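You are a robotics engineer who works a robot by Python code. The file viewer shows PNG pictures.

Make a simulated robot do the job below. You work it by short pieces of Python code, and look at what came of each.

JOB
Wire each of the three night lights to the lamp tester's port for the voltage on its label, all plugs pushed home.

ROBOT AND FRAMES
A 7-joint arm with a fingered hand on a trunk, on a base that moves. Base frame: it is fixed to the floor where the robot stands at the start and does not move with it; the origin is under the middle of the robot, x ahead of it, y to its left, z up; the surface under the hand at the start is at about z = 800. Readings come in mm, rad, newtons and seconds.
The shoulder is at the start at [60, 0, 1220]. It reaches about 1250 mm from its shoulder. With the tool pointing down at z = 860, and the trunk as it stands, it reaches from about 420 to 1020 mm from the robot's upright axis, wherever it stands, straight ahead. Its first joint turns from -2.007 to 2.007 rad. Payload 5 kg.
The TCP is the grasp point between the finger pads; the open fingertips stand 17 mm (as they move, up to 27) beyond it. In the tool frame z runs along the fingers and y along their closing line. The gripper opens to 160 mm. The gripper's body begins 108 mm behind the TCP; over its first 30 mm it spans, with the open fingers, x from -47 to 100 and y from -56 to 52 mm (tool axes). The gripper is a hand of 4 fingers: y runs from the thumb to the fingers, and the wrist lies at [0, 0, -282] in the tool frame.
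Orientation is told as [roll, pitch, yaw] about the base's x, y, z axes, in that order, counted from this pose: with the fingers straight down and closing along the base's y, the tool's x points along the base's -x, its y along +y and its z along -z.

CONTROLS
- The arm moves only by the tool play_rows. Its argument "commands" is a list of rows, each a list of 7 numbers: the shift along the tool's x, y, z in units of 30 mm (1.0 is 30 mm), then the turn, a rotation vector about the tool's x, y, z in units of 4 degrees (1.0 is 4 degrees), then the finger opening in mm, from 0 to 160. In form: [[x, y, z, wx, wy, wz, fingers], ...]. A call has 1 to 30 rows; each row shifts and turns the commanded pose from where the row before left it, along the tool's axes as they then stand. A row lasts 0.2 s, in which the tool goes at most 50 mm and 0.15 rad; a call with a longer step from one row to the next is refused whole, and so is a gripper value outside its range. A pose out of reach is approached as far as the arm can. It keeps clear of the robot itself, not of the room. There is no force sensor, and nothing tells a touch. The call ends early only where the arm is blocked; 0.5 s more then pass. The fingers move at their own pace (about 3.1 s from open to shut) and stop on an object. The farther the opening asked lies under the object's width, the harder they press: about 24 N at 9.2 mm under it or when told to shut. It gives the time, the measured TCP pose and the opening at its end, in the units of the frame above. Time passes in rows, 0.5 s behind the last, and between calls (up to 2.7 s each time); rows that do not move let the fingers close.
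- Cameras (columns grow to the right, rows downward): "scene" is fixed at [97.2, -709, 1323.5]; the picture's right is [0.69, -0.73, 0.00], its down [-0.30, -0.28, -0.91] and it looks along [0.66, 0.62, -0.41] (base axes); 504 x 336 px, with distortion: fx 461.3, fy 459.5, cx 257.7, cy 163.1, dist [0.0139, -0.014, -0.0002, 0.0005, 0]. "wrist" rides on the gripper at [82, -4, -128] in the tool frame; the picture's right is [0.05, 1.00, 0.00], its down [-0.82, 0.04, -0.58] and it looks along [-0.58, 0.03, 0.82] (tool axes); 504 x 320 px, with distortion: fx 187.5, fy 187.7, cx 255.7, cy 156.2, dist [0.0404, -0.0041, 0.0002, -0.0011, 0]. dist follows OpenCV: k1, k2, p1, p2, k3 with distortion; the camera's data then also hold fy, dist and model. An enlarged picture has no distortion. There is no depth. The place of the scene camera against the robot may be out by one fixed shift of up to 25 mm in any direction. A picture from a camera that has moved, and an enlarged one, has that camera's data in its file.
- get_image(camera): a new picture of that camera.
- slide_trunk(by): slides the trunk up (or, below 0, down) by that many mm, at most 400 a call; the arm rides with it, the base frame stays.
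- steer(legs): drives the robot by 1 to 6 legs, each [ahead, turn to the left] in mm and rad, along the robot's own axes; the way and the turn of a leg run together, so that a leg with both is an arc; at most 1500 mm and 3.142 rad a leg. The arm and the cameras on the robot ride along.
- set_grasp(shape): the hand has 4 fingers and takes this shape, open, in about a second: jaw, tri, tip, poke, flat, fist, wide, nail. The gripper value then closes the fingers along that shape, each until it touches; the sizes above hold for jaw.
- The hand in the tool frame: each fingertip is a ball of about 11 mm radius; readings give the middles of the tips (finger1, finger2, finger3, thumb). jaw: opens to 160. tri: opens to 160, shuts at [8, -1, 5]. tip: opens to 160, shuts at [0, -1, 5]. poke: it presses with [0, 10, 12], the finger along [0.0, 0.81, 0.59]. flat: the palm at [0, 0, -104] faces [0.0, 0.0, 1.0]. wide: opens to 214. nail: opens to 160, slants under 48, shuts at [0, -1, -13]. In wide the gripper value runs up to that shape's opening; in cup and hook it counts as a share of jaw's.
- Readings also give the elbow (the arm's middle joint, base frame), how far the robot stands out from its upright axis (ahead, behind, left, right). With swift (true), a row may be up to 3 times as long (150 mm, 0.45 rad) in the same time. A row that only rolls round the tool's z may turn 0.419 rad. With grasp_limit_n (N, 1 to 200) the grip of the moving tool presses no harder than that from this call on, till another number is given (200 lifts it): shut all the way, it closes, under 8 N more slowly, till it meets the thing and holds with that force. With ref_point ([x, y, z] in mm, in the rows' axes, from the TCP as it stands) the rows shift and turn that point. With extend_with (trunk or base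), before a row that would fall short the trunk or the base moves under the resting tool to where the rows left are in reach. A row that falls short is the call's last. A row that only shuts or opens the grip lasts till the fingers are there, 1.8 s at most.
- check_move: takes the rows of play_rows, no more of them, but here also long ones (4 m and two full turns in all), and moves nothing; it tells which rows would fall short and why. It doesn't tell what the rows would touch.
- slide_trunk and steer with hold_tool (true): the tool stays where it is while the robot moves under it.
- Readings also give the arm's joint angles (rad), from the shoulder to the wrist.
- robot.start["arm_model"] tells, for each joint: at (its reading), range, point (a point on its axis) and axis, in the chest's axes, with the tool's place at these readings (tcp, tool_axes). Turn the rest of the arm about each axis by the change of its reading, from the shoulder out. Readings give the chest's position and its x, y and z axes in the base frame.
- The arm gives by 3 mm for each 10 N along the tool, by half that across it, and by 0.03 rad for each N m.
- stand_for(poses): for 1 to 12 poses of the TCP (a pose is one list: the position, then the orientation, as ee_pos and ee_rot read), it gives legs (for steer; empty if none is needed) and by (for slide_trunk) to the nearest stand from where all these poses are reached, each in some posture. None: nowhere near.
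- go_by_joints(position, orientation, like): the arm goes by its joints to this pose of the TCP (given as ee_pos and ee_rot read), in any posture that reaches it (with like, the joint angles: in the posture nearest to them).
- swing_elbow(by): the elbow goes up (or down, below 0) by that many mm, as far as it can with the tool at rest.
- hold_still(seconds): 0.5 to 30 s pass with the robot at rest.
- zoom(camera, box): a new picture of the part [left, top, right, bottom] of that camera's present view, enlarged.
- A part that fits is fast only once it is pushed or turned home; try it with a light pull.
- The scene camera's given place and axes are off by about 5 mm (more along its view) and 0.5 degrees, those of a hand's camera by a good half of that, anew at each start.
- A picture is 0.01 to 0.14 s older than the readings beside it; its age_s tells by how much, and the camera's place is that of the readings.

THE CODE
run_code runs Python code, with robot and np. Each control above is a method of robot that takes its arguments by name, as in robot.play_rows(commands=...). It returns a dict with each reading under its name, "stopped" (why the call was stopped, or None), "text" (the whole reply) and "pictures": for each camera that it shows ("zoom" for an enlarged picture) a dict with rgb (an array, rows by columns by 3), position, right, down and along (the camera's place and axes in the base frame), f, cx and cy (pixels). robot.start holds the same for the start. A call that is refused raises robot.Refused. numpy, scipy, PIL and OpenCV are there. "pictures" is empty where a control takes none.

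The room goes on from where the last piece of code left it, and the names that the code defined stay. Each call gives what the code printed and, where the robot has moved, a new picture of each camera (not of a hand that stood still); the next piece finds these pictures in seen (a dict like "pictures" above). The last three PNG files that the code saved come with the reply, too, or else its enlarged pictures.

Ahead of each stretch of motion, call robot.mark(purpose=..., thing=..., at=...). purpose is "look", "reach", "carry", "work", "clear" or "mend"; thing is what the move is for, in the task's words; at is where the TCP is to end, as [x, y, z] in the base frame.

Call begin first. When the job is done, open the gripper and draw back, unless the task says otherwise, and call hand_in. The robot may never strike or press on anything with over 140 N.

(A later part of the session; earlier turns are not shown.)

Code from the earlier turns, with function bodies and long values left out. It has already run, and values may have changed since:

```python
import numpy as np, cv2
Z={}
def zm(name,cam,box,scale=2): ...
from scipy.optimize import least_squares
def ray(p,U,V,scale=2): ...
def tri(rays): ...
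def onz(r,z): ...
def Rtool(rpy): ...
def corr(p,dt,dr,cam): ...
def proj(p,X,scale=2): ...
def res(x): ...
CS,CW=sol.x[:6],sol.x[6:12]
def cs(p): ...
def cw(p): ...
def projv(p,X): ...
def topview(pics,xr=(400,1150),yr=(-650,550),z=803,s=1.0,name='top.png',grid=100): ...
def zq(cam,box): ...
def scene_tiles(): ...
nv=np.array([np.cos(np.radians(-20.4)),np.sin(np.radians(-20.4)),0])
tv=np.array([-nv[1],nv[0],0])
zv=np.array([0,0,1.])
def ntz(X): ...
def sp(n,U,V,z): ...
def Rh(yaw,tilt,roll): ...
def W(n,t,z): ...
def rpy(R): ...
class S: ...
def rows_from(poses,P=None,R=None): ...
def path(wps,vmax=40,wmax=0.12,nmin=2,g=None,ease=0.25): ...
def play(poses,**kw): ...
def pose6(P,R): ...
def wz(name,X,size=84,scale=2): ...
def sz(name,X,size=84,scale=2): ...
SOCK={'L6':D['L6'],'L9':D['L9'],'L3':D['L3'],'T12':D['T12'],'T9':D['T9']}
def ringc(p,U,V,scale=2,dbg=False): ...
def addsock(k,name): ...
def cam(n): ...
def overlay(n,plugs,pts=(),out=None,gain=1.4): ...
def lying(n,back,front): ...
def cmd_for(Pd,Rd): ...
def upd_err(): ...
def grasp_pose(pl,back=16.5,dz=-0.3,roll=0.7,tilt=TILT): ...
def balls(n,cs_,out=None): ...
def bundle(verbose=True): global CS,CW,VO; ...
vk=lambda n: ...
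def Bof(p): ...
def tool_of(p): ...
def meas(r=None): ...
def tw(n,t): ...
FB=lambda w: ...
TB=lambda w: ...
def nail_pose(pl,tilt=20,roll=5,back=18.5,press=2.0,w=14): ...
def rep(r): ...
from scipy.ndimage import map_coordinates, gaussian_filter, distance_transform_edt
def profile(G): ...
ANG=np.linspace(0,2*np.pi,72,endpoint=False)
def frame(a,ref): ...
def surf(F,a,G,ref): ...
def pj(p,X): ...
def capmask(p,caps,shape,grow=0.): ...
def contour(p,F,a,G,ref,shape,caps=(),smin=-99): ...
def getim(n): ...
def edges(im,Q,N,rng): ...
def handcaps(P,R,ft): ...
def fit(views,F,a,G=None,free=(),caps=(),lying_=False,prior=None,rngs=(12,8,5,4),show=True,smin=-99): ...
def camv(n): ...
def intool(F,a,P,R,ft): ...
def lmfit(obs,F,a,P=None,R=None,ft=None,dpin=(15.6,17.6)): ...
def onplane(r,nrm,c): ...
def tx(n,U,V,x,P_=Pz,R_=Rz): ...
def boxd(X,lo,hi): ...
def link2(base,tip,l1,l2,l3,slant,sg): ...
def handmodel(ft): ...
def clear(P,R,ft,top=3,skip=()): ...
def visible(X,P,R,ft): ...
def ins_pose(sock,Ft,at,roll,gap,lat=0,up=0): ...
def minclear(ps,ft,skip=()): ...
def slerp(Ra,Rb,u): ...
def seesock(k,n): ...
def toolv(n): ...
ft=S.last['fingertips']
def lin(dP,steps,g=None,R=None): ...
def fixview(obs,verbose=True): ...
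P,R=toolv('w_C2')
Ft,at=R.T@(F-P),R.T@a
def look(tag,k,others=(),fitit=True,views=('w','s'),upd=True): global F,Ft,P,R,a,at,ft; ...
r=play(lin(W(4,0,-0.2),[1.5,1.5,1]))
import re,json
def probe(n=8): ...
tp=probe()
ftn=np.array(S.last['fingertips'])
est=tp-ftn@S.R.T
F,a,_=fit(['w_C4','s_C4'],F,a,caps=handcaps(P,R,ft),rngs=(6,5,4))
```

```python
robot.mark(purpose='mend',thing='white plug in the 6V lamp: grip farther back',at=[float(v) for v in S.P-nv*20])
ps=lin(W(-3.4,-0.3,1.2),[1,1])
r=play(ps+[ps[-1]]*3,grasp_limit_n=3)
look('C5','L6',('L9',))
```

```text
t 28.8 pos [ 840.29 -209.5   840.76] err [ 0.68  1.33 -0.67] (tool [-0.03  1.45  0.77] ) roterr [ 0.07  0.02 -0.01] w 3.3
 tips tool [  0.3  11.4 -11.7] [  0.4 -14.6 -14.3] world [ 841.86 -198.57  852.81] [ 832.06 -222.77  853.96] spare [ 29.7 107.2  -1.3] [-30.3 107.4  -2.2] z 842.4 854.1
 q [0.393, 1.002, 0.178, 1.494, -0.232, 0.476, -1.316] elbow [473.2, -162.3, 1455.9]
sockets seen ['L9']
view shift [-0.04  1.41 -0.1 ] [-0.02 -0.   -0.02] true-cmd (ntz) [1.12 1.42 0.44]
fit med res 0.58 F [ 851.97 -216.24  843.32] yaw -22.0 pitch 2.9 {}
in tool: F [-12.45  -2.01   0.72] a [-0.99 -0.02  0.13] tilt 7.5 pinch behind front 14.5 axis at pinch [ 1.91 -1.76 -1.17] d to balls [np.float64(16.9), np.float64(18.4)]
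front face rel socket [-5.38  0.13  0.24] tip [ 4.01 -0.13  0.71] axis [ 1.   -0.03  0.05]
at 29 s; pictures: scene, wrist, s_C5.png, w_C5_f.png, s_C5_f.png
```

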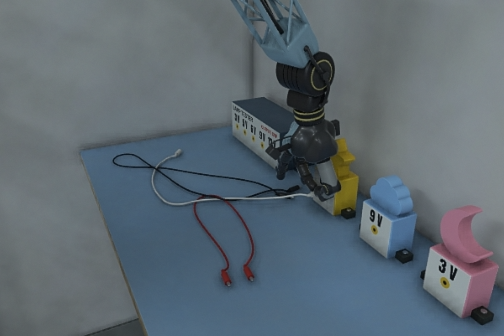

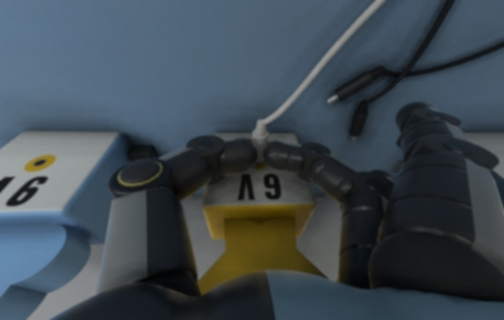

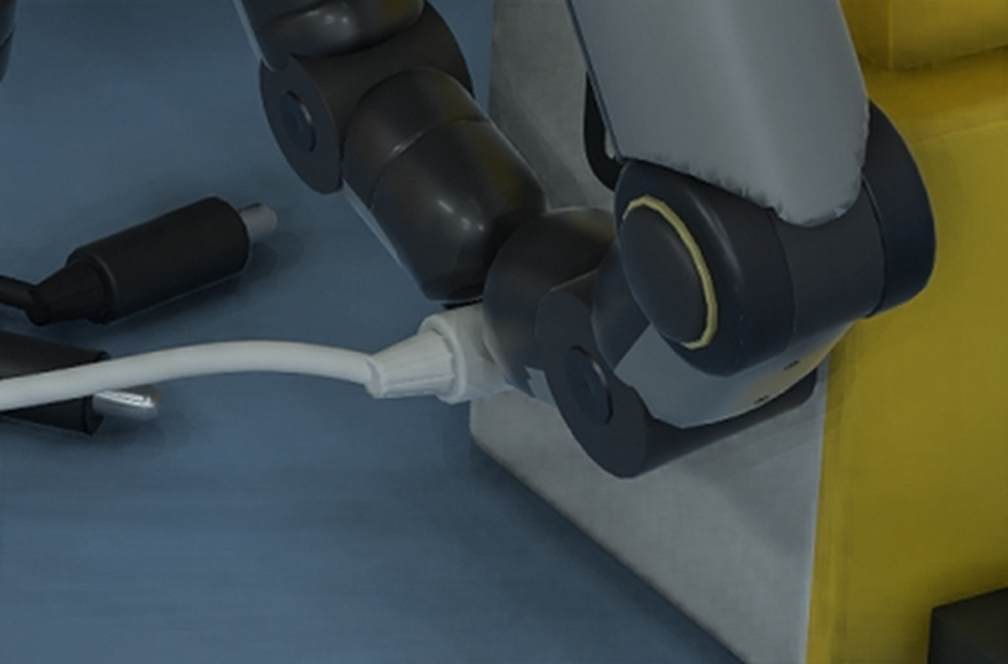

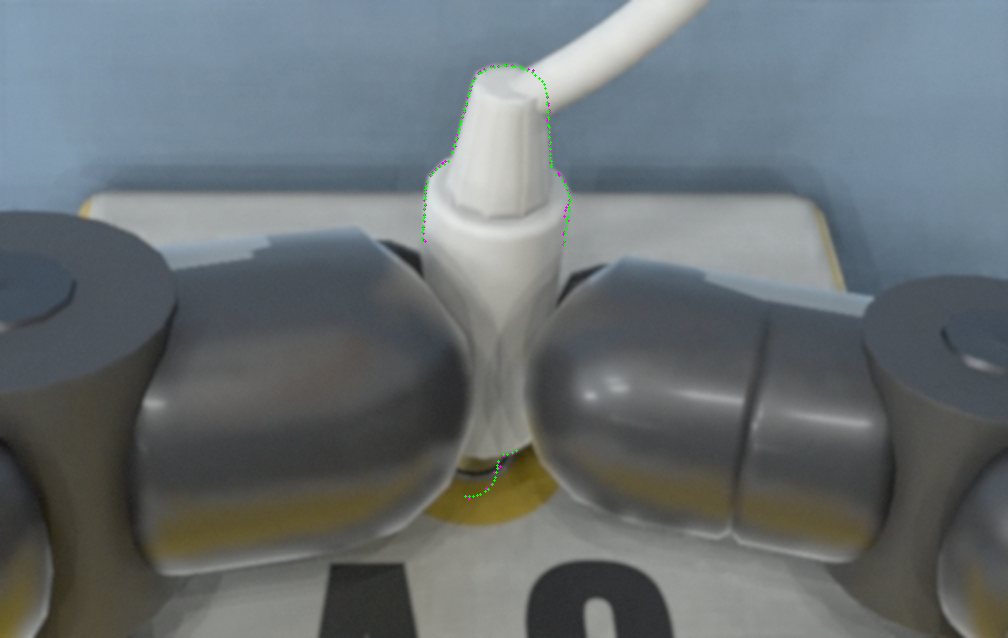

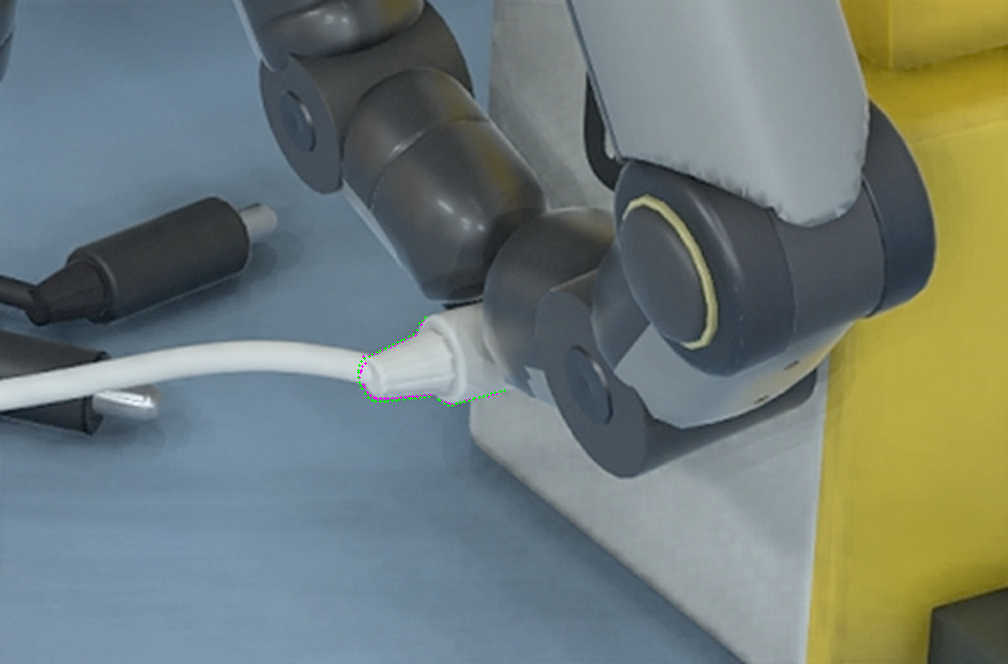

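```python
def padgrip(tilt,back=18.5):
    a_=np.array([-np.cos(np.radians(tilt)),0,np.sin(np.radians(tilt))]);a_=a_+np.array([0,0.02,0]);a_/=np.linalg.norm(a_)
    return np.array([0.2,-0.6,-12.8])+a_*back,a_
Fp,ap=padgrip(25)
OFF=W(1.0,0.9,0.0)   # true pose minus commanded pose in free air
Pq,Rq=ins_pose(SOCK['L6'],Fp,ap,5,4.6,up=-0.5)
ftO=[[30,123,-14],[0,18,-11.7],[-30,123,-14],[0,-20,-13.8]]
print(clear(Pq,Rq,ftO,4),clear(Pq+nv*4.6,Rq,[[30,76,8],[0,15,-11.7],[-30,76,8],[0,-17,-13.8]],4))
robot.mark(purpose='mend',thing='white plug in the 6V lamp: grip with the pads',at=[float(v) for v in Pq])
ps=[(S.P,S.R,16)]+path([(Pq-OFF,Rq)],vmax=6,wmax=0.08,g=16)
r=play(ps)
def contour_noPin(*A,**K): pass
_contour=contour
SMAX=[99]
def contour(p,F,a,G,ref,shape,caps=(),smin=-99):
    idx,N=_contour(p,F,a,G,ref,shape,caps,smin)
    if len(idx)==0: return idx,N
    ss=np.repeat(profile(G)[:,0],len(ANG));m=ss[idx]<=SMAX[0];return idx[m],N[m]
SMAX[0]=0.01
P,R=meas();Ft,at=R.T@(SOCK['L6']-nv*4.6-P),R.T@nv
look('C6','L6',('L9',))
```

```text
[(10.1, 'thumb', 'L6'), (10.5, 'finger', 'L6'), (27.7, 'thumb', 'table'), (29.2, 'rear', 'table')] [(5.3, 'rear', 'table'), (5.5, 'thumb', 'L6'), (5.8, 'finger', 'L6'), (13.6, 'front', 'L6')]
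t 31.3 pos [ 840.26 -210.79  831.77] err [0.43 0.44 0.62] (tool [-0.46  0.62 -0.42] ) roterr [0.02 0.01 0.15] w 15.7
 tips tool [ -0.1  19.2 -12.8] [  0.3 -20.9 -14. ] world [ 841.94 -192.    845.05] [ 826.53 -228.95  842.47] spare [ 29.9 125.5 -15.4] [-29.8 124.2 -14.1] z 844.1 867.9
 q [0.335, 0.96, 0.077, 1.695, -0.25, 0.049, -1.237] elbow [469.2, -139.2, 1473.3]
sockets seen ['L9']
view shift [0.28 0.52 0.25] [-0.01  0.01 -0.01] true-cmd (ntz) [0.73 0.86 0.99]
fit med res 0.43 F [ 852.46 -216.37  843.1 ] yaw -21.4 pitch 1.6 {}
in tool: F [-16.36  -0.09  -4.55] a [-0.92  0.    0.4 ] tilt 23.3 pinch behind front 18.6 axis at pinch [  0.74  -0.12 -11.91] d to balls [np.float64(19.4), np.float64(20.9)]
front face rel socket [-4.87  0.18  0.02] tip [4.53 0.01 0.28] axis [ 1.   -0.02  0.03]
at 31 s; pictures: scene, wrist, s_C6.png, w_C6_f.png, s_C6_f.png
```

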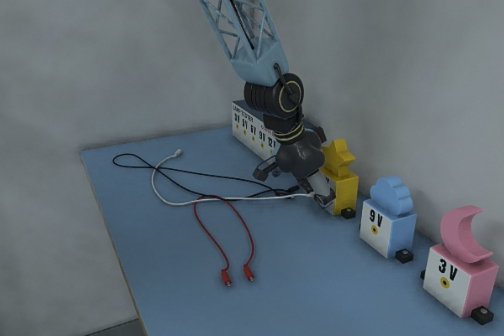

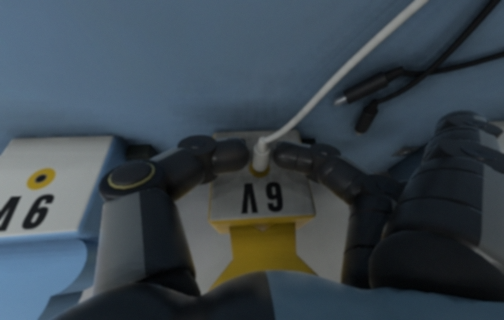

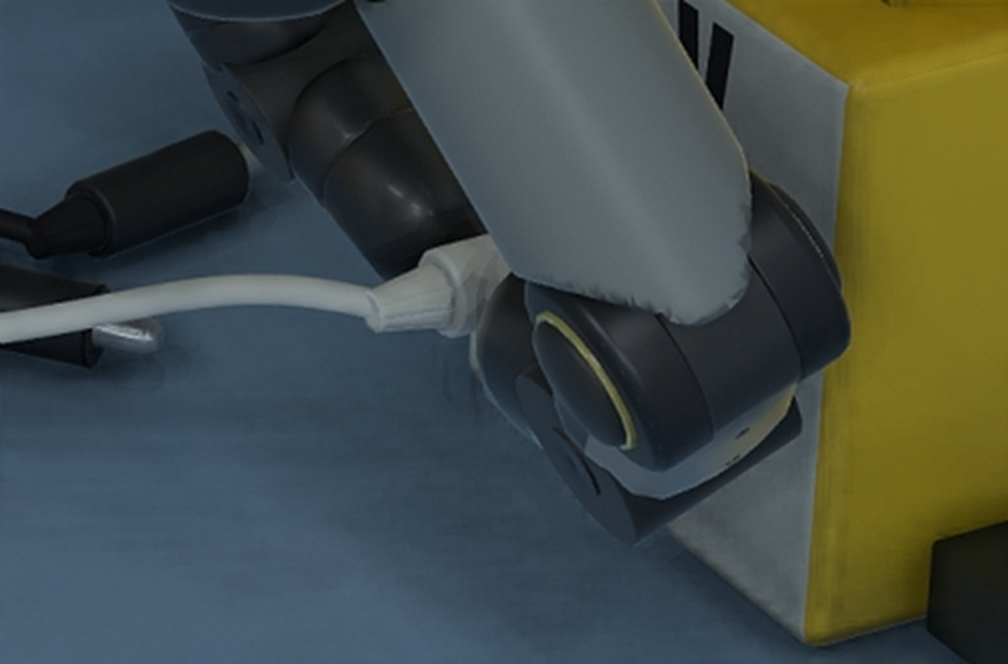

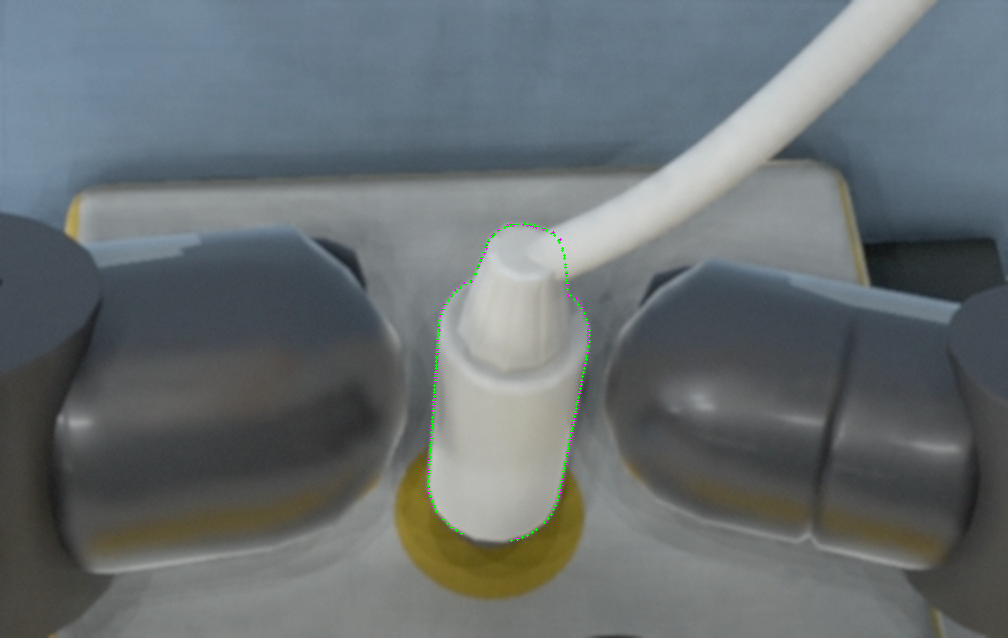

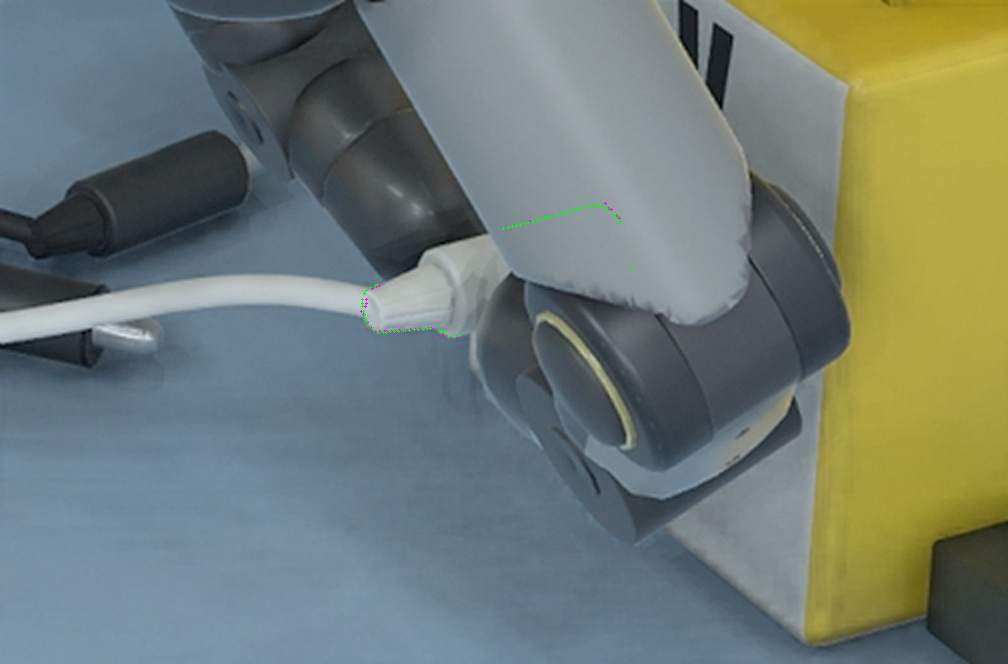

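```python
robot.mark(purpose='work',thing='white plug into the 6V lamp',at=[float(v) for v in S.P+nv*5])
Pc=S.P+W(0,0.4,-0.3)
r=play([(Pc,S.R,3)]+[(Pc,S.R,3)]*3,grasp_limit_n=22)
Ft,at=meas()[1].T@(F-toolv('w_C6')[0]-W(0,.4,-.3)),at
r=play(lin(W(7.0,0,0),[1.5,1.5,1.5,1.5,1]))
look('C7','L6',('L9',),views=('w',))
wz('w_C7z',SOCK['L6'],size=42);
```

```text
t 33.2 pos [ 839.92 -210.19  829.67] err [-0.06  0.66 -1.18] (tool [0.78 0.49 0.99] ) roterr [-0.    0.11  0.3 ] w 6.3
 tips tool [  0.3  12.6 -11.7] [  0.  -15.8 -14.5] world [ 839.31 -197.46  841.21] [ 828.13 -223.72  841.41] spare [ 30.1 100.3   1.9] [-29.8 102.    0.9] z 824.0 850.1
 q [0.332, 0.963, 0.075, 1.691, -0.248, 0.051, -1.237] elbow [472.9, -141.2, 1472.0]
t 34.5 pos [ 843.1  -211.46  828.91] err [-3.44  1.84 -1.94] (tool [4.34 0.3  0.16] ) roterr [-0.11  0.12  0.3 ] w 6.3
 tips tool [  0.3  12.6 -11.7] [  0.  -15.8 -14.5] world [ 842.49 -198.71  840.43] [ 831.31 -224.96  840.68] spare [29.4 95.2  5.2] [-29.8  94.7   4.2] z 820.0 845.6
 q [0.335, 0.969, 0.079, 1.681, -0.25, 0.058, -1.237] elbow [473.4, -141.1, 1467.7]
sockets seen ['L9']
view shift [0.2  0.93 0.11] [-0.01  0.   -0.01] true-cmd (ntz) [-3.29  0.7  -1.15]
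fit med res 0.39 F [ 850.14 -216.13  844.11] yaw -21.7 pitch 0.0 {}
in tool: F [-13.09  -0.77  -9.96] a [-0.91 -0.01  0.42] tilt 24.8 pinch behind front 13.3 axis at pinch [ -0.99  -0.66 -15.54] d to balls [np.float64(13.9), np.float64(15.2)]
front face rel socket [-7.13 -0.41  1.03] tip [ 2.27 -0.62  1.04] axis [ 1.   -0.02  0.  ]
at 35 s; pictures: scene, wrist, s_C7.png, w_C7_f.png, w_C7z.png
```

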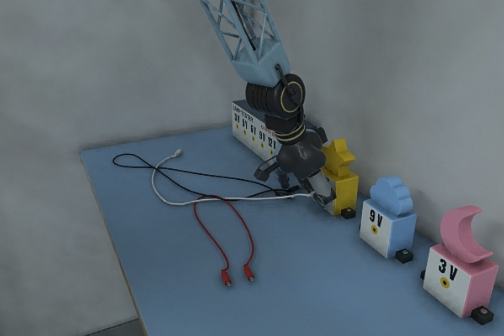

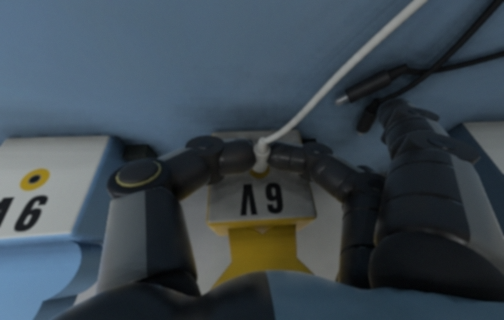

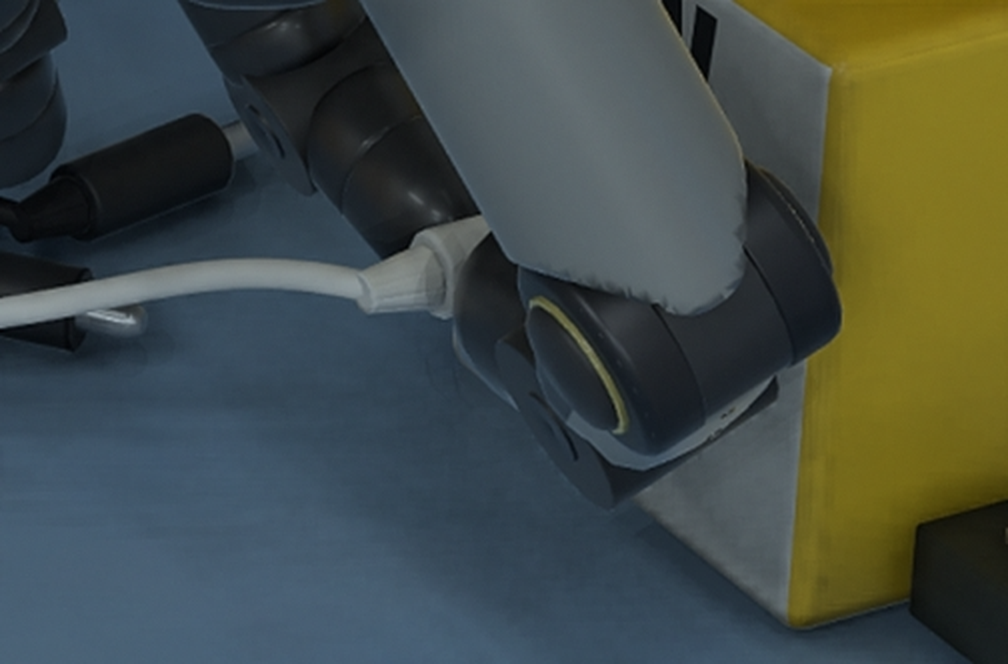

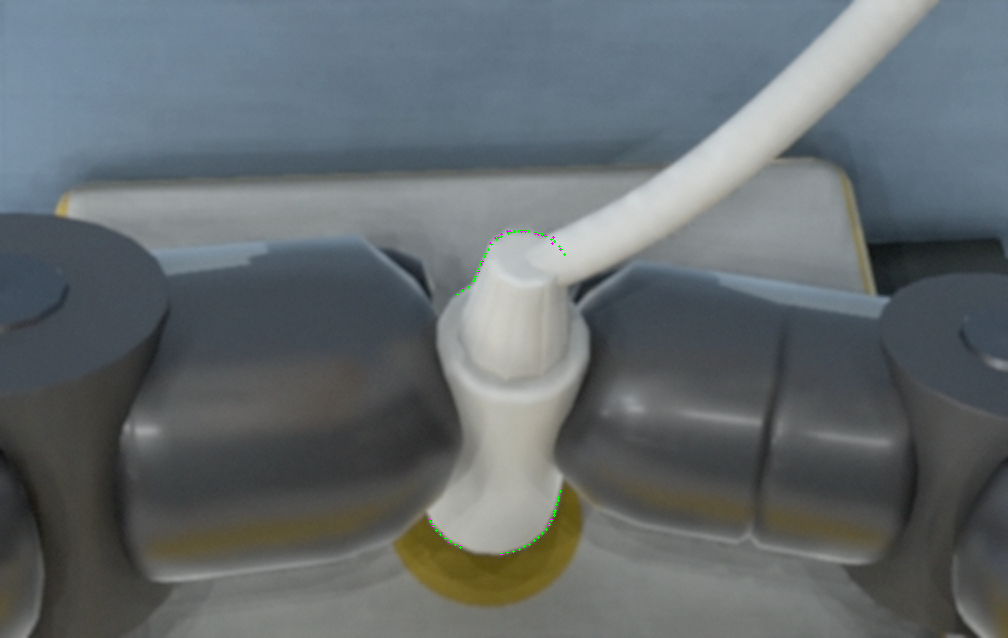

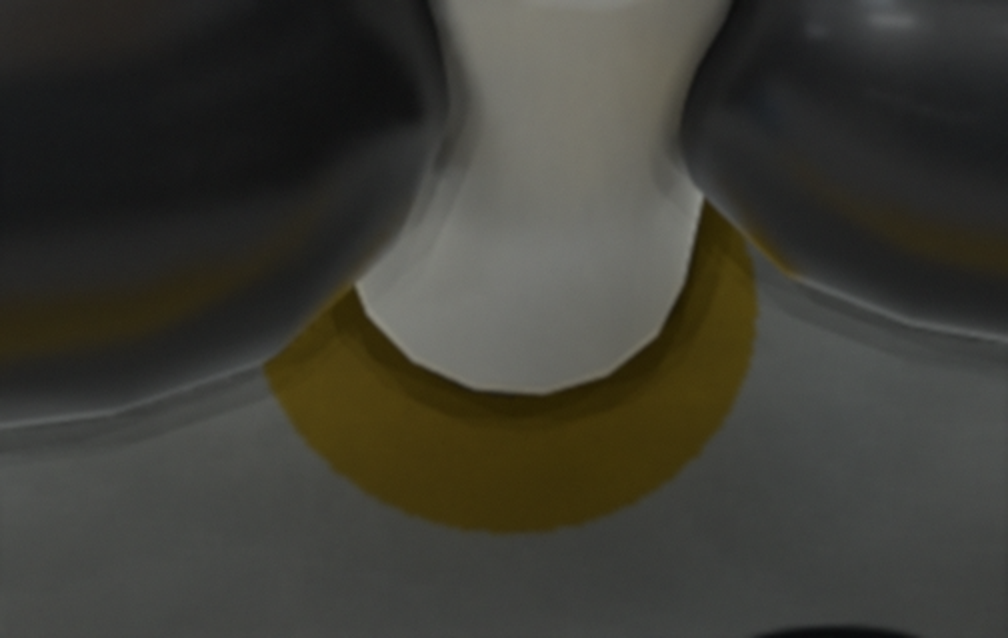

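```python
def allcaps(P,R,ft):
    c=handcaps(P,R,ft);ft=np.array(ft,float)
    J=link2(np.array([0,-39.5,-105.]),ft[3],58,41,25,np.radians(76),-1)
    return c+[(P+R@J[0],P+R@J[1],18),(P+R@J[1],P+R@J[2],17)]
def onaxis(k):
    def pr(F2,a2):
        X=F2+a2*((SOCK[k]-F2)@nv)/(a2@nv)-SOCK[k];return np.repeat([X@tv*3,X[2]*3],60)
    return pr
def gapfit(tag,k,g0,views=('w','s'),rngs=(12,8,5,4)):
    global F,a
    P,R=toolv('w_'+tag);SMAX[0]=0.01
    F,a,_=fit([v+'_'+tag for v in views],SOCK[k]-nv*g0,nv,caps=allcaps(P,R,FT.get(tag,S.last['fingertips'])),prior=onaxis(k),rngs=rngs)
    intool(F,a,P,R,FT.get(tag,S.last['fingertips']));print(tag,'front face rel socket',ntz(F-SOCK[k]),'axis',np.round(ntz(a),3))
FT={'C6':[[0,0,0],[0,19,-12],[0,0,0],[0,-20.5,-14]]}
gapfit('C6','L6',4.8)
gapfit('C7','L6',3.6)
look('C8','L6',('L9',),fitit=False);gapfit('C8','L6',3.6)
```

```text
fit med res 0.24 F [ 852.47 -216.39  843.03] yaw -21.5 pitch 1.5 {}
in tool: F [-16.34  -0.11  -4.48] a [-0.92  0.    0.4 ] tilt 23.4 pinch behind front 18.4 axis at pinch [  0.53  -0.11 -11.77] d to balls [np.float64(19.1), np.float64(20.5)]
C6 front face rel socket [-4.85  0.16 -0.05] axis [ 1.   -0.02  0.03]
fit med res 0.36 F [ 852.63 -216.68  843.01] yaw -21.4 pitch 0.9 {}
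in tool: F [-14.89  -0.47  -7.87] a [-0.91 -0.    0.41] tilt 23.9 pinch behind front 15.9 axis at pinch [ -0.38  -0.46 -14.3 ] d to balls [np.float64(13.3), np.float64(15.3)]
C7 front face rel socket [-4.61 -0.06 -0.07] axis [ 1.   -0.02  0.02]
sockets seen ['L9']
view shift [0.2  0.93 0.12] [-0.01  0.   -0.01] true-cmd (ntz) [-3.29  0.71 -1.15]
fit med res 0.4 F [ 852.66 -216.69  842.99] yaw -21.4 pitch 1.0 {}
in tool: F [-14.92  -0.47  -7.84] a [-0.91 -0.    0.41] tilt 23.9 pinch behind front 15.9 axis at pinch [ -0.37  -0.45 -14.28] d to balls [np.float64(13.3), np.float64(15.3)]
C8 front face rel socket [-4.57 -0.05 -0.09] axis [ 1.   -0.02  0.02]
at 35 s; pictures: s_C8.png, w_C8_f.png, s_C8_f.png
```

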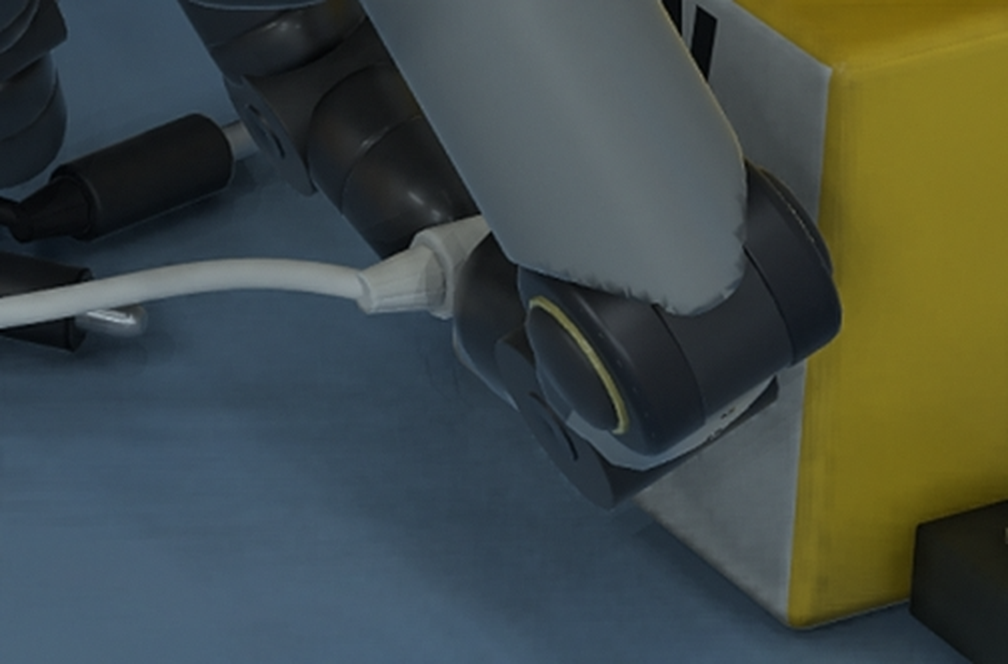

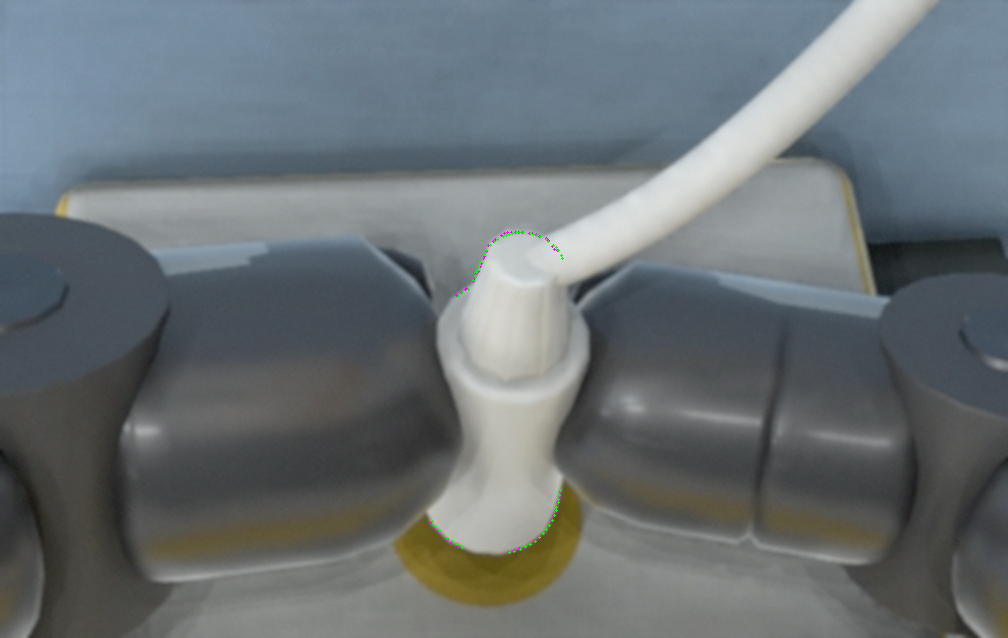

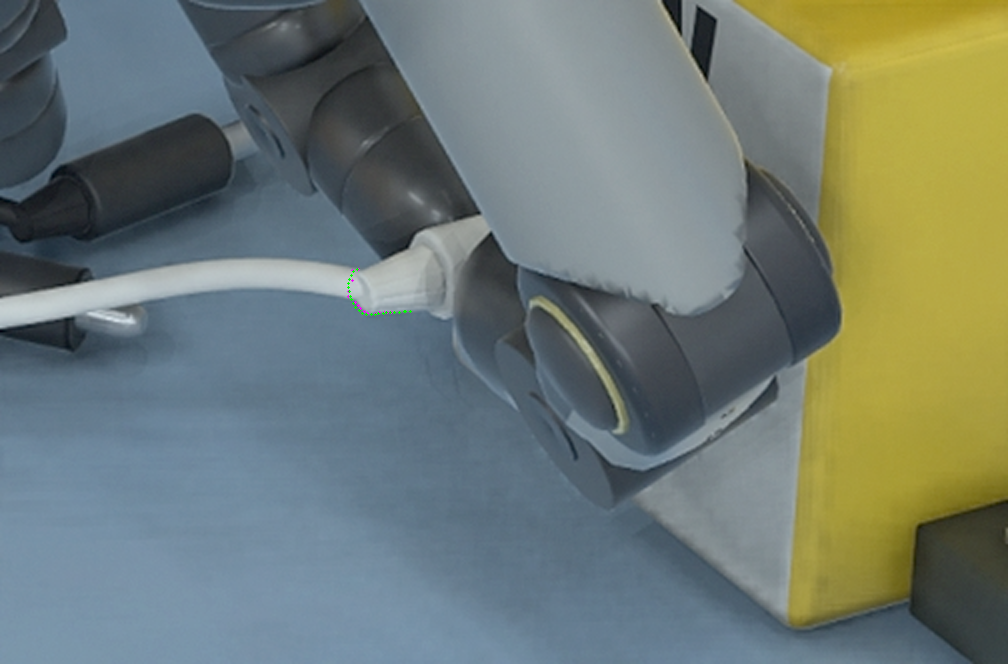

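```python
Fq,aq=padgrip(25,back=37.0)
Pq,Rq=ins_pose(SOCK['L6'],Fq,aq,10,4.6,up=0.0)
ftS=[[30,94,4.5],[0,11,-11.7],[-30,94,4.5],[0,-13,-13.8]]
print(clear(Pq+nv*9,Rq,ftS,4))
robot.mark(purpose='mend',thing='white plug in the 6V lamp: pads behind its shoulder',at=[float(v) for v in Pq])
P1=S.P+W(-4,0,0)
ps=[(P1,S.R,15),(P1,S.R,15)];S0=S.P.copy();S.P=P1;ps+=path([(Pq-OFF,Rq)],vmax=7,wmax=0.08,g=15);S.P=S0
r=play(ps)
look('C9','L6',('L9',),fitit=False);gapfit('C9','L6',4.6)
```

```text
[(19.0, 'rear', 'table'), (19.2, 'front', 'L6'), (19.5, 'thumb', 'L6'), (20.0, 'finger', 'L6')]
t 36.4 pos [ 824.08 -204.26  830.23] err [ 1.24 -0.41 -1.59] (tool [-0.52 -0.19  1.98] ) roterr [-0.31  0.14 -0.08] w 14.6
 tips tool [ -0.3  17.8 -10.9] [ -0.5 -19.8 -14. ] world [ 825.94 -187.93  843.1 ] [ 811.05 -222.42  839.65] spare [ 30.2 123.4 -13.3] [-29.7 125.  -14.4] z 850.4 876.4
 q [0.449, 0.955, 0.188, 1.747, -0.269, 0.007, -1.26] elbow [455.3, -179.3, 1475.6]
sockets seen ['L9']
view shift [ 0.14  0.76 -0.04] [-0.01  0.   -0.01] true-cmd (ntz) [ 1.65  0.11 -0.89]
fit med res 0.58 F [ 848.9  -215.67  843.47] yaw -18.5 pitch -4.0 {}
in tool: F [-30.28   0.88  -0.8 ] a [-0.87  0.04  0.49] tilt 29.2 pinch behind front 31.8 axis at pinch [ -2.53  -0.46 -16.31] d to balls [np.float64(19.1), np.float64(19.5)]
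C9 front face rel socket [-8.46 -0.41  0.39] axis [ 1.    0.03 -0.07]
at 38 s; pictures: scene, wrist, w_C9.png, s_C9.png, w_C9_f.png
```

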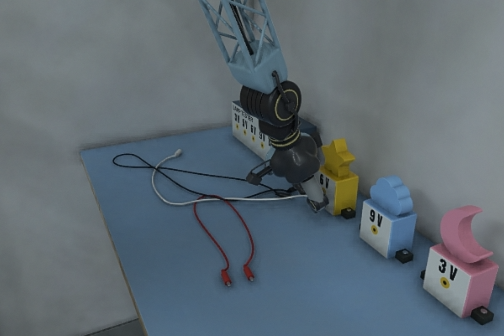

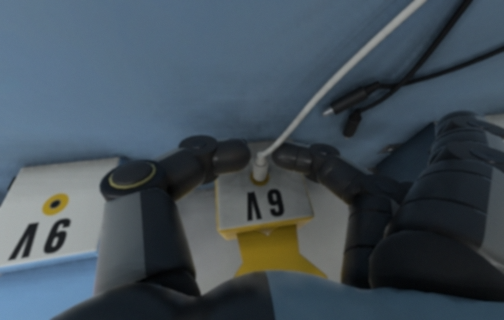

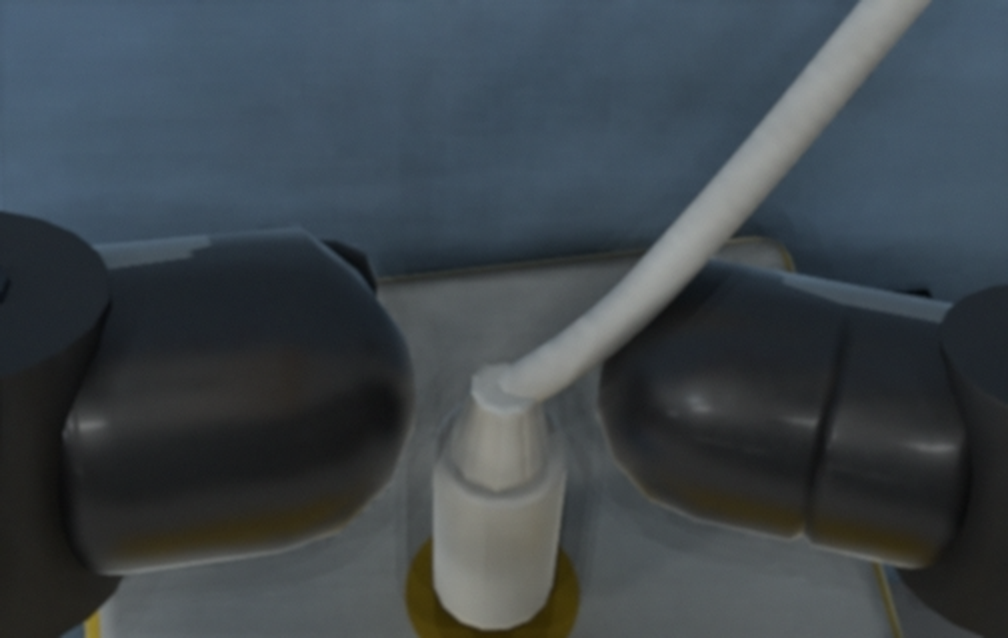

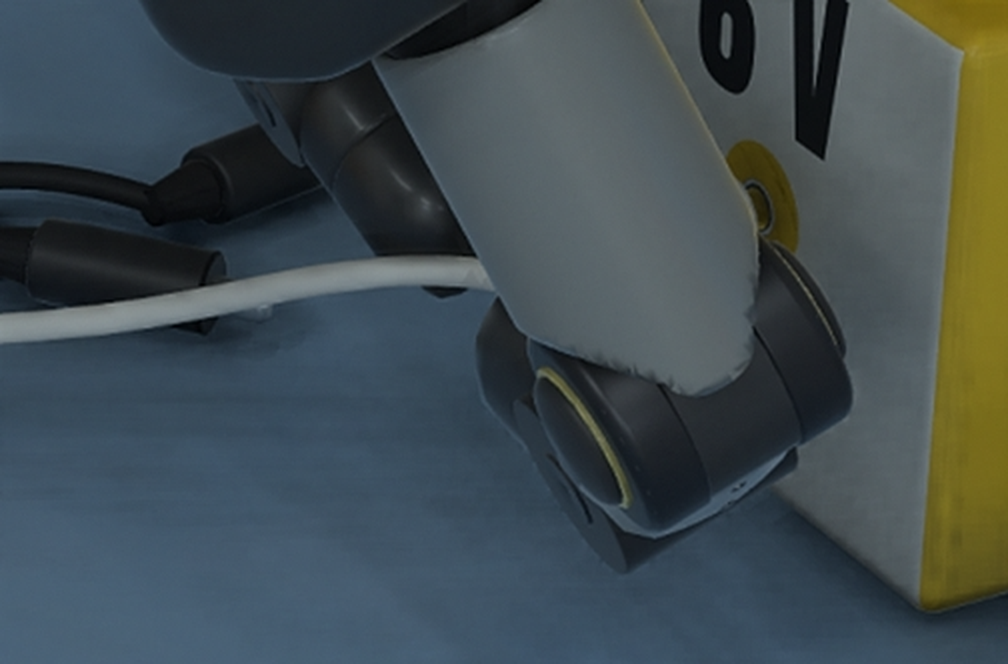

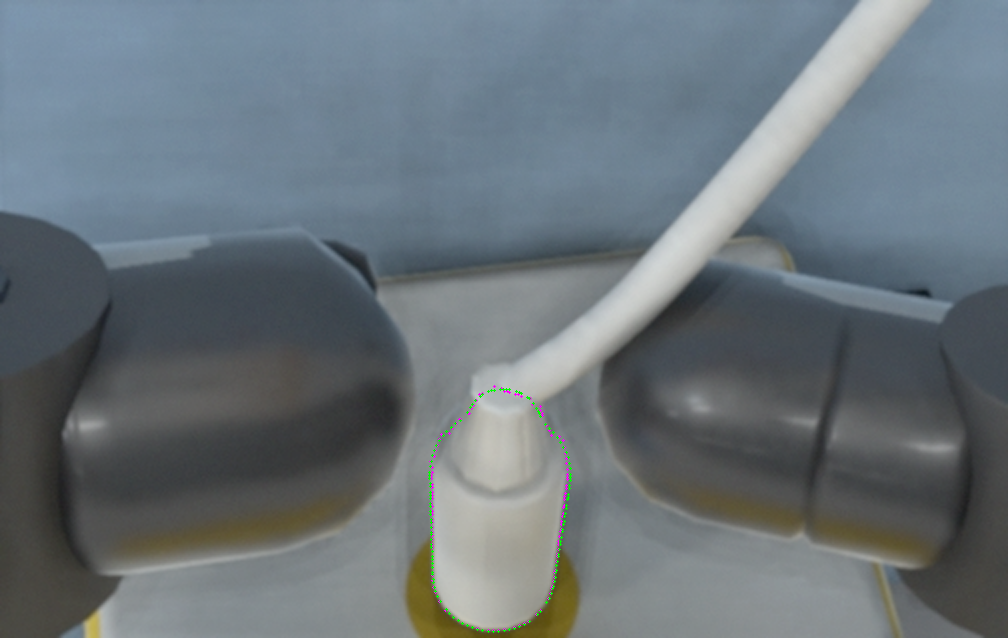

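```python
def yellow(n):
    im=cv2.resize(Z[n]['rgb'].astype(np.float32),None,fx=2,fy=2,interpolation=cv2.INTER_CUBIC);im=cv2.GaussianBlur(im,(0,0),1.2)
    return ((im[...,0]+im[...,1])/2-im[...,2])/(im.sum(2)/3+4),im.mean(2)
A2=np.linspace(0,2*np.pi,90,endpoint=False)
def ringpts(k,r_): return SOCK[k]+r_*(np.cos(A2)[:,None]*tv+np.sin(A2)[:,None]*zv)
def ringedge(n,k,p,rr,rng):
    y,g=yellow(n);Q=pj(p,ringpts(k,rr));N=pj(p,ringpts(k,rr+1))-Q;N/=np.linalg.norm(N,axis=1)[:,None]
    t=np.arange(-rng,rng+.1,.5);pts=Q[:,None]+t[None,:,None]*N[:,None]
    Y=map_coordinates(y,[pts[...,1],pts[...,0]],order=1,cval=np.nan);Gv=map_coordinates(g,[pts[...,1],pts[...,0]],order=1,cval=np.nan);out=[]
    for i in range(len(Q)):
        c=[j for j in range(12,len(t)-16) if Y[i,j]>=.4>Y[i,j+1] and Y[i,j-10]>.65 and Y[i,j+14]<.15 and Gv[i,j+14]>1.1*Gv[i,j-10]]
        if c: j=min(c,key=lambda j:abs(t[j]));out.append((i,pts[i,j],N[i]))
    return out
RR=9.1
def fixring(pairs,free_r=False,verbose=True,sig=1.3):
    global RR
    key=vk(pairs[0][1]);x=VO.get(key,np.zeros(6)).copy();rr=RR
    for rng in (45,18):
        E=[(k,n,ringedge(n,k,corr(Z[n],(CW+x)[:3],(CW+x)[3:],0),rr,rng)) for k,n in pairs]
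        def res(y):
            c=CW+y[:6];r=[]
            for k,n,e in E:
                if not e: continue
                Q=pj(corr(Z[n],c[:3],c[3:],0),ringpts(k,y[6]));r+=[(Q[i]-p_)@N_/3. for i,p_,N_ in e]
            return np.r_[r,y[:6]/np.array([sig,sig,sig,.0015,.0015,.0015]),(y[6]-RR)*(0.1 if free_r else 1000)]
        s=least_squares(res,np.r_[x,rr],loss='soft_l1',x_scale=np.r_[1,1,1,.002,.002,.002,1]);x,rr=s.x[:6],s.x[6]
    VO[key]=x
    if verbose: print('ring pts',[(k,len(e)) for k,n,e in E],'r',rr.round(2),'shift',x[:3],'true-cmd',ntz(toolv(pairs[0][1])[0]-S.P))
    return rr
kk=dict(VO)
print([fixring(pp,True,sig=.05) for pp in ([('T6','w_T6a'),('T9','w_T9a')],)]);VO=dict(kk)
RR=fixring([('L6','w_L6a'),('L9','w_L9a')],True);VO=dict(kk)
wz('w_C9k',SOCK['L6']-nv*15,size=84)
fixring([('L6','w_C6'),('L9','w_C6L9')]);gapfit('C6','L6',4.6)
fixring([('L6','w_C8'),('L9','w_C8L9')]);FT['C8']=[[0,0,0],[0,13,-12],[0,0,0],[0,-15.5,-14]];gapfit('C8','L6',4.6)
fixring([('L6','w_C9k'),('L9','w_C9L9')]);gapfit('C9k','L6',4.6,views=('w',))
```

```text
ring pts [('T6', 90), ('T9', 90)] r 8.95 shift [ 0.02 -0.   -0.01] true-cmd [-130.52  399.56   38.54]
[np.float64(8.950960534060616)]
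ring pts [('L6', 90), ('L9', 90)] r 8.93 shift [ 0.06 -0.29 -0.27] true-cmd [-1.45 -0.58  7.77]
ring pts [('L6', 62), ('L9', 90)] r 8.93 shift [ 0.25  0.45 -0.08] true-cmd [18.87 -0.19  0.35]
fit med res 0.2 F [ 852.25 -216.34  843.02] yaw -21.4 pitch 1.4 {}
in tool: F [-16.43  -0.09  -4.39] a [-0.92  0.    0.4 ] tilt 23.4 pinch behind front 18.5 axis at pinch [  0.55  -0.11 -11.74] d to balls [np.float64(19.1), np.float64(20.5)]
C6 front face rel socket [-5.08  0.13 -0.06] axis [ 1.   -0.02  0.03]
ring pts [('L6', 44), ('L9', 90)] r 8.93 shift [ 0.59  1.23 -0.5 ] true-cmd [21.78  0.44 -1.59]
fit med res 0.23 F [ 853.54 -216.77  843.01] yaw -21.9 pitch 1.8 {}
in tool: F [-15.87  -0.55  -6.85] a [-0.92 -0.01  0.39] tilt 23.0 pinch behind front 17.0 axis at pinch [ -0.21  -0.41 -13.49] d to balls [np.float64(13.5), np.float64(15.1)]
C8 front face rel socket [-3.72  0.18 -0.07] axis [ 1.   -0.03  0.03]
ring pts [('L6', 64), ('L9', 90)] r 8.93 shift [ 0.01  1.03 -0.21] true-cmd [ 1.72 -0.03 -0.61]
fit med res 0.15 F [ 853.34 -216.99  842.98] yaw -19.7 pitch 1.4 {}
in tool: F [-33.52   1.07   2.51] a [-0.92  0.04  0.4 ] tilt 23.7 pinch behind front 36.4 axis at pinch [ -0.23  -0.35 -12.12] d to balls [np.float64(18.2), np.float64(19.5)]
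C9k front face rel socket [-3.83 -0.1  -0.09] axis [1.   0.01 0.02]
at 38 s; pictures: w_C8_f.png, s_C8_f.png, w_C9k_f.png
```

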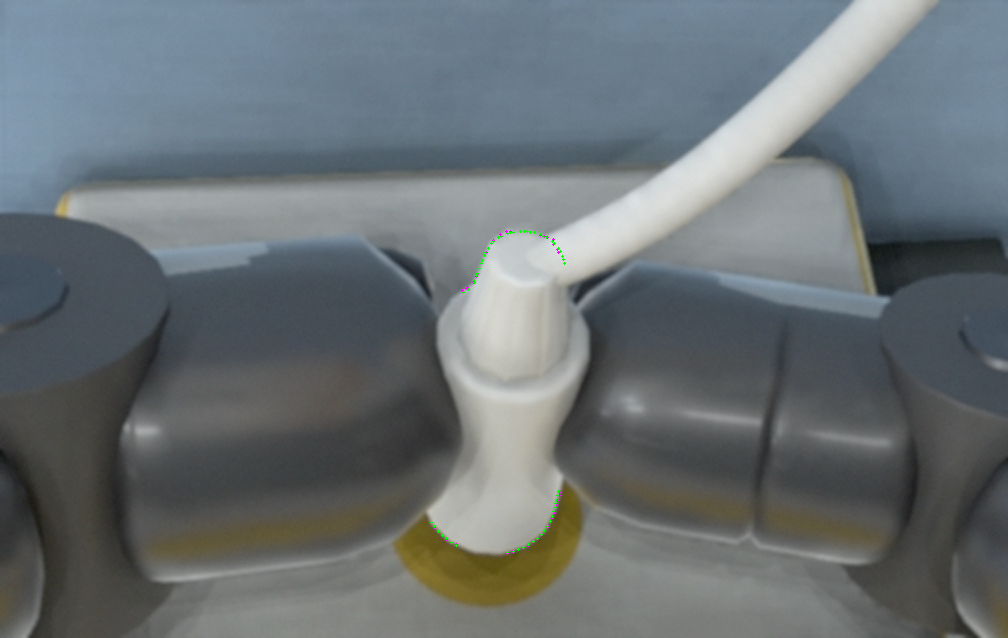

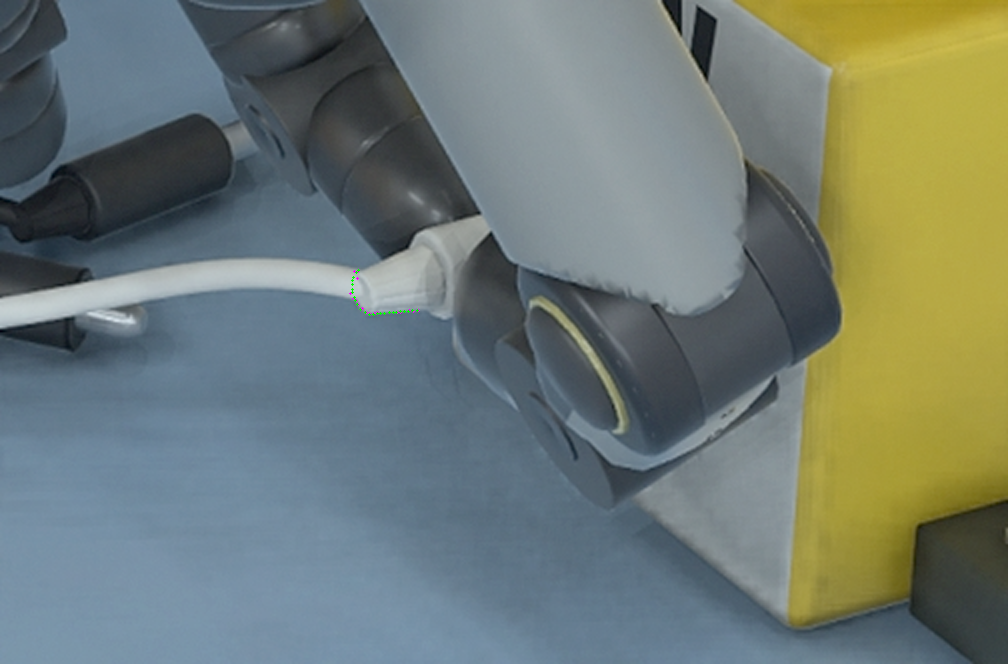

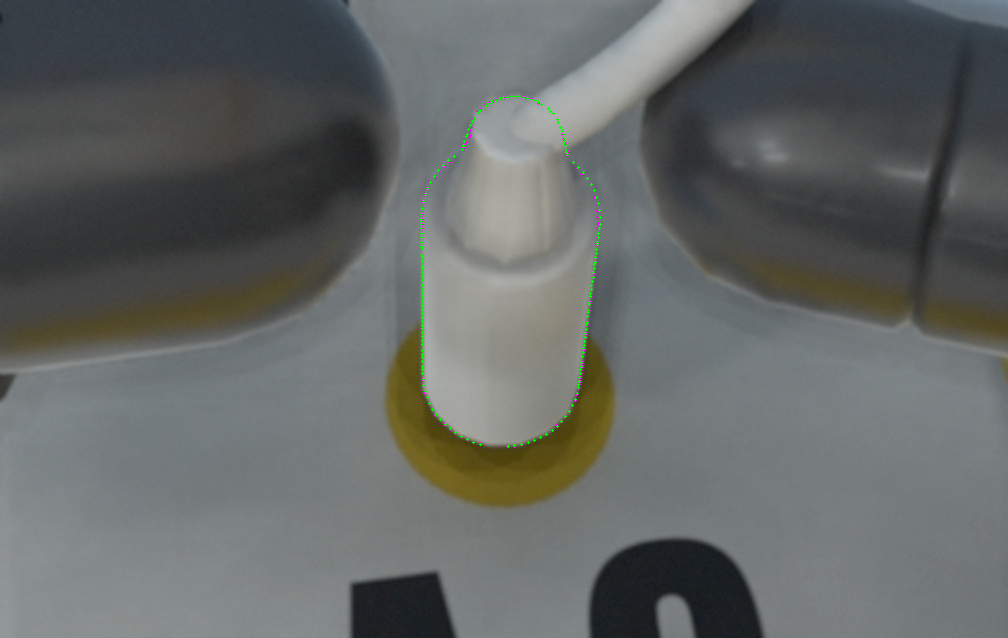

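```python
def check(tag,k,others,g0,views=('w',)):
    global P,R,ft
    P,R=meas();ft=S.last['fingertips'];pairs=[]
    for o in others:
        n='w_'+tag+o;p=robot.get_image(camera='wrist')['pictures']['wrist'];u,v=proj(cw(p),SOCK[o],1)
        if 8<u<496 and 8<v<312: wz(n,SOCK[o]);pairs.append((o,n))
    sz('s_'+tag,SOCK[k]-nv*22,size=60);wz('w_'+tag,SOCK[k]-nv*(17+g0),size=96)
    fixring([(k,'w_'+tag)]+pairs);gapfit(tag,k,g0,views=views)
robot.mark(purpose='work',thing='white plug into the 6V lamp',at=[float(v) for v in S.P+nv*6])
Pc=S.P+W(0,0.0,0.3)
r=play([(Pc,S.R,0)],grasp_limit_n=24)
r=play(lin(W(9,0,0.5),[2,2,2,1.5,1.5])+[(S.P+W(9,0,.5),S.R,0)])
check('C10','L6',('L9',),2.0)
```

```text
t 38.7 pos [ 823.77 -203.2   831.74] err [ 0.93  0.65 -0.38] (tool [-0.34  0.87  0.74] ) roterr [-0.31  0.09 -0.06] w 2.8
 tips tool [ -1.1  10.1 -10.6] [  0.  -18.9 -14.7] world [ 823.6  -194.25  843.38] [ 810.34 -220.33  841.72] spare [ 29.4 123.5 -15.2] [-30.  123.9 -14.7] z 853.9 878.1
 q [0.447, 0.953, 0.188, 1.749, -0.269, 0.007, -1.258] elbow [453.1, -179.4, 1475.4]
t 40.2 pos [ 829.38 -204.93  831.74] err [-1.89  2.07 -0.88] (tool [ 2.74  1.05 -0.09] ) roterr [-0.25  0.03 -0.2 ] w 0.9
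 tips tool [ -0.2   8.4 -12.6] [  0.  -14.7 -14.3] world [ 826.97 -197.15  844.52] [ 817.61 -218.2   842.04] spare [29.1 98.6  3. ] [-29.9  99.7   2.4] z 833.7 858.9
 q [0.447, 0.958, 0.19, 1.733, -0.271, 0.019, -1.258] elbow [454.9, -180.0, 1475.1]
ring pts [('L6', 59), ('L9', 90)] r 8.93 shift [-0.47  0.61 -0.65] true-cmd [-2.77  0.69 -0.15]
fit med res 0.23 F [ 852.38 -217.24  844.62] yaw -13.1 pitch -17.7 {}
in tool: F [-28.96  -0.25  -0.22] a [-0.72  0.09  0.69] tilt 43.6 pinch behind front 30.1 axis at pinch [ -7.32  -2.94 -20.99] d to balls [np.float64(15.7), np.float64(15.3)]
C10 front face rel socket [-4.65 -0.67  1.54] axis [ 0.94  0.12 -0.3 ]
at 40 s; pictures: scene, wrist, s_C10.png, w_C10.png, w_C10_f.png
```

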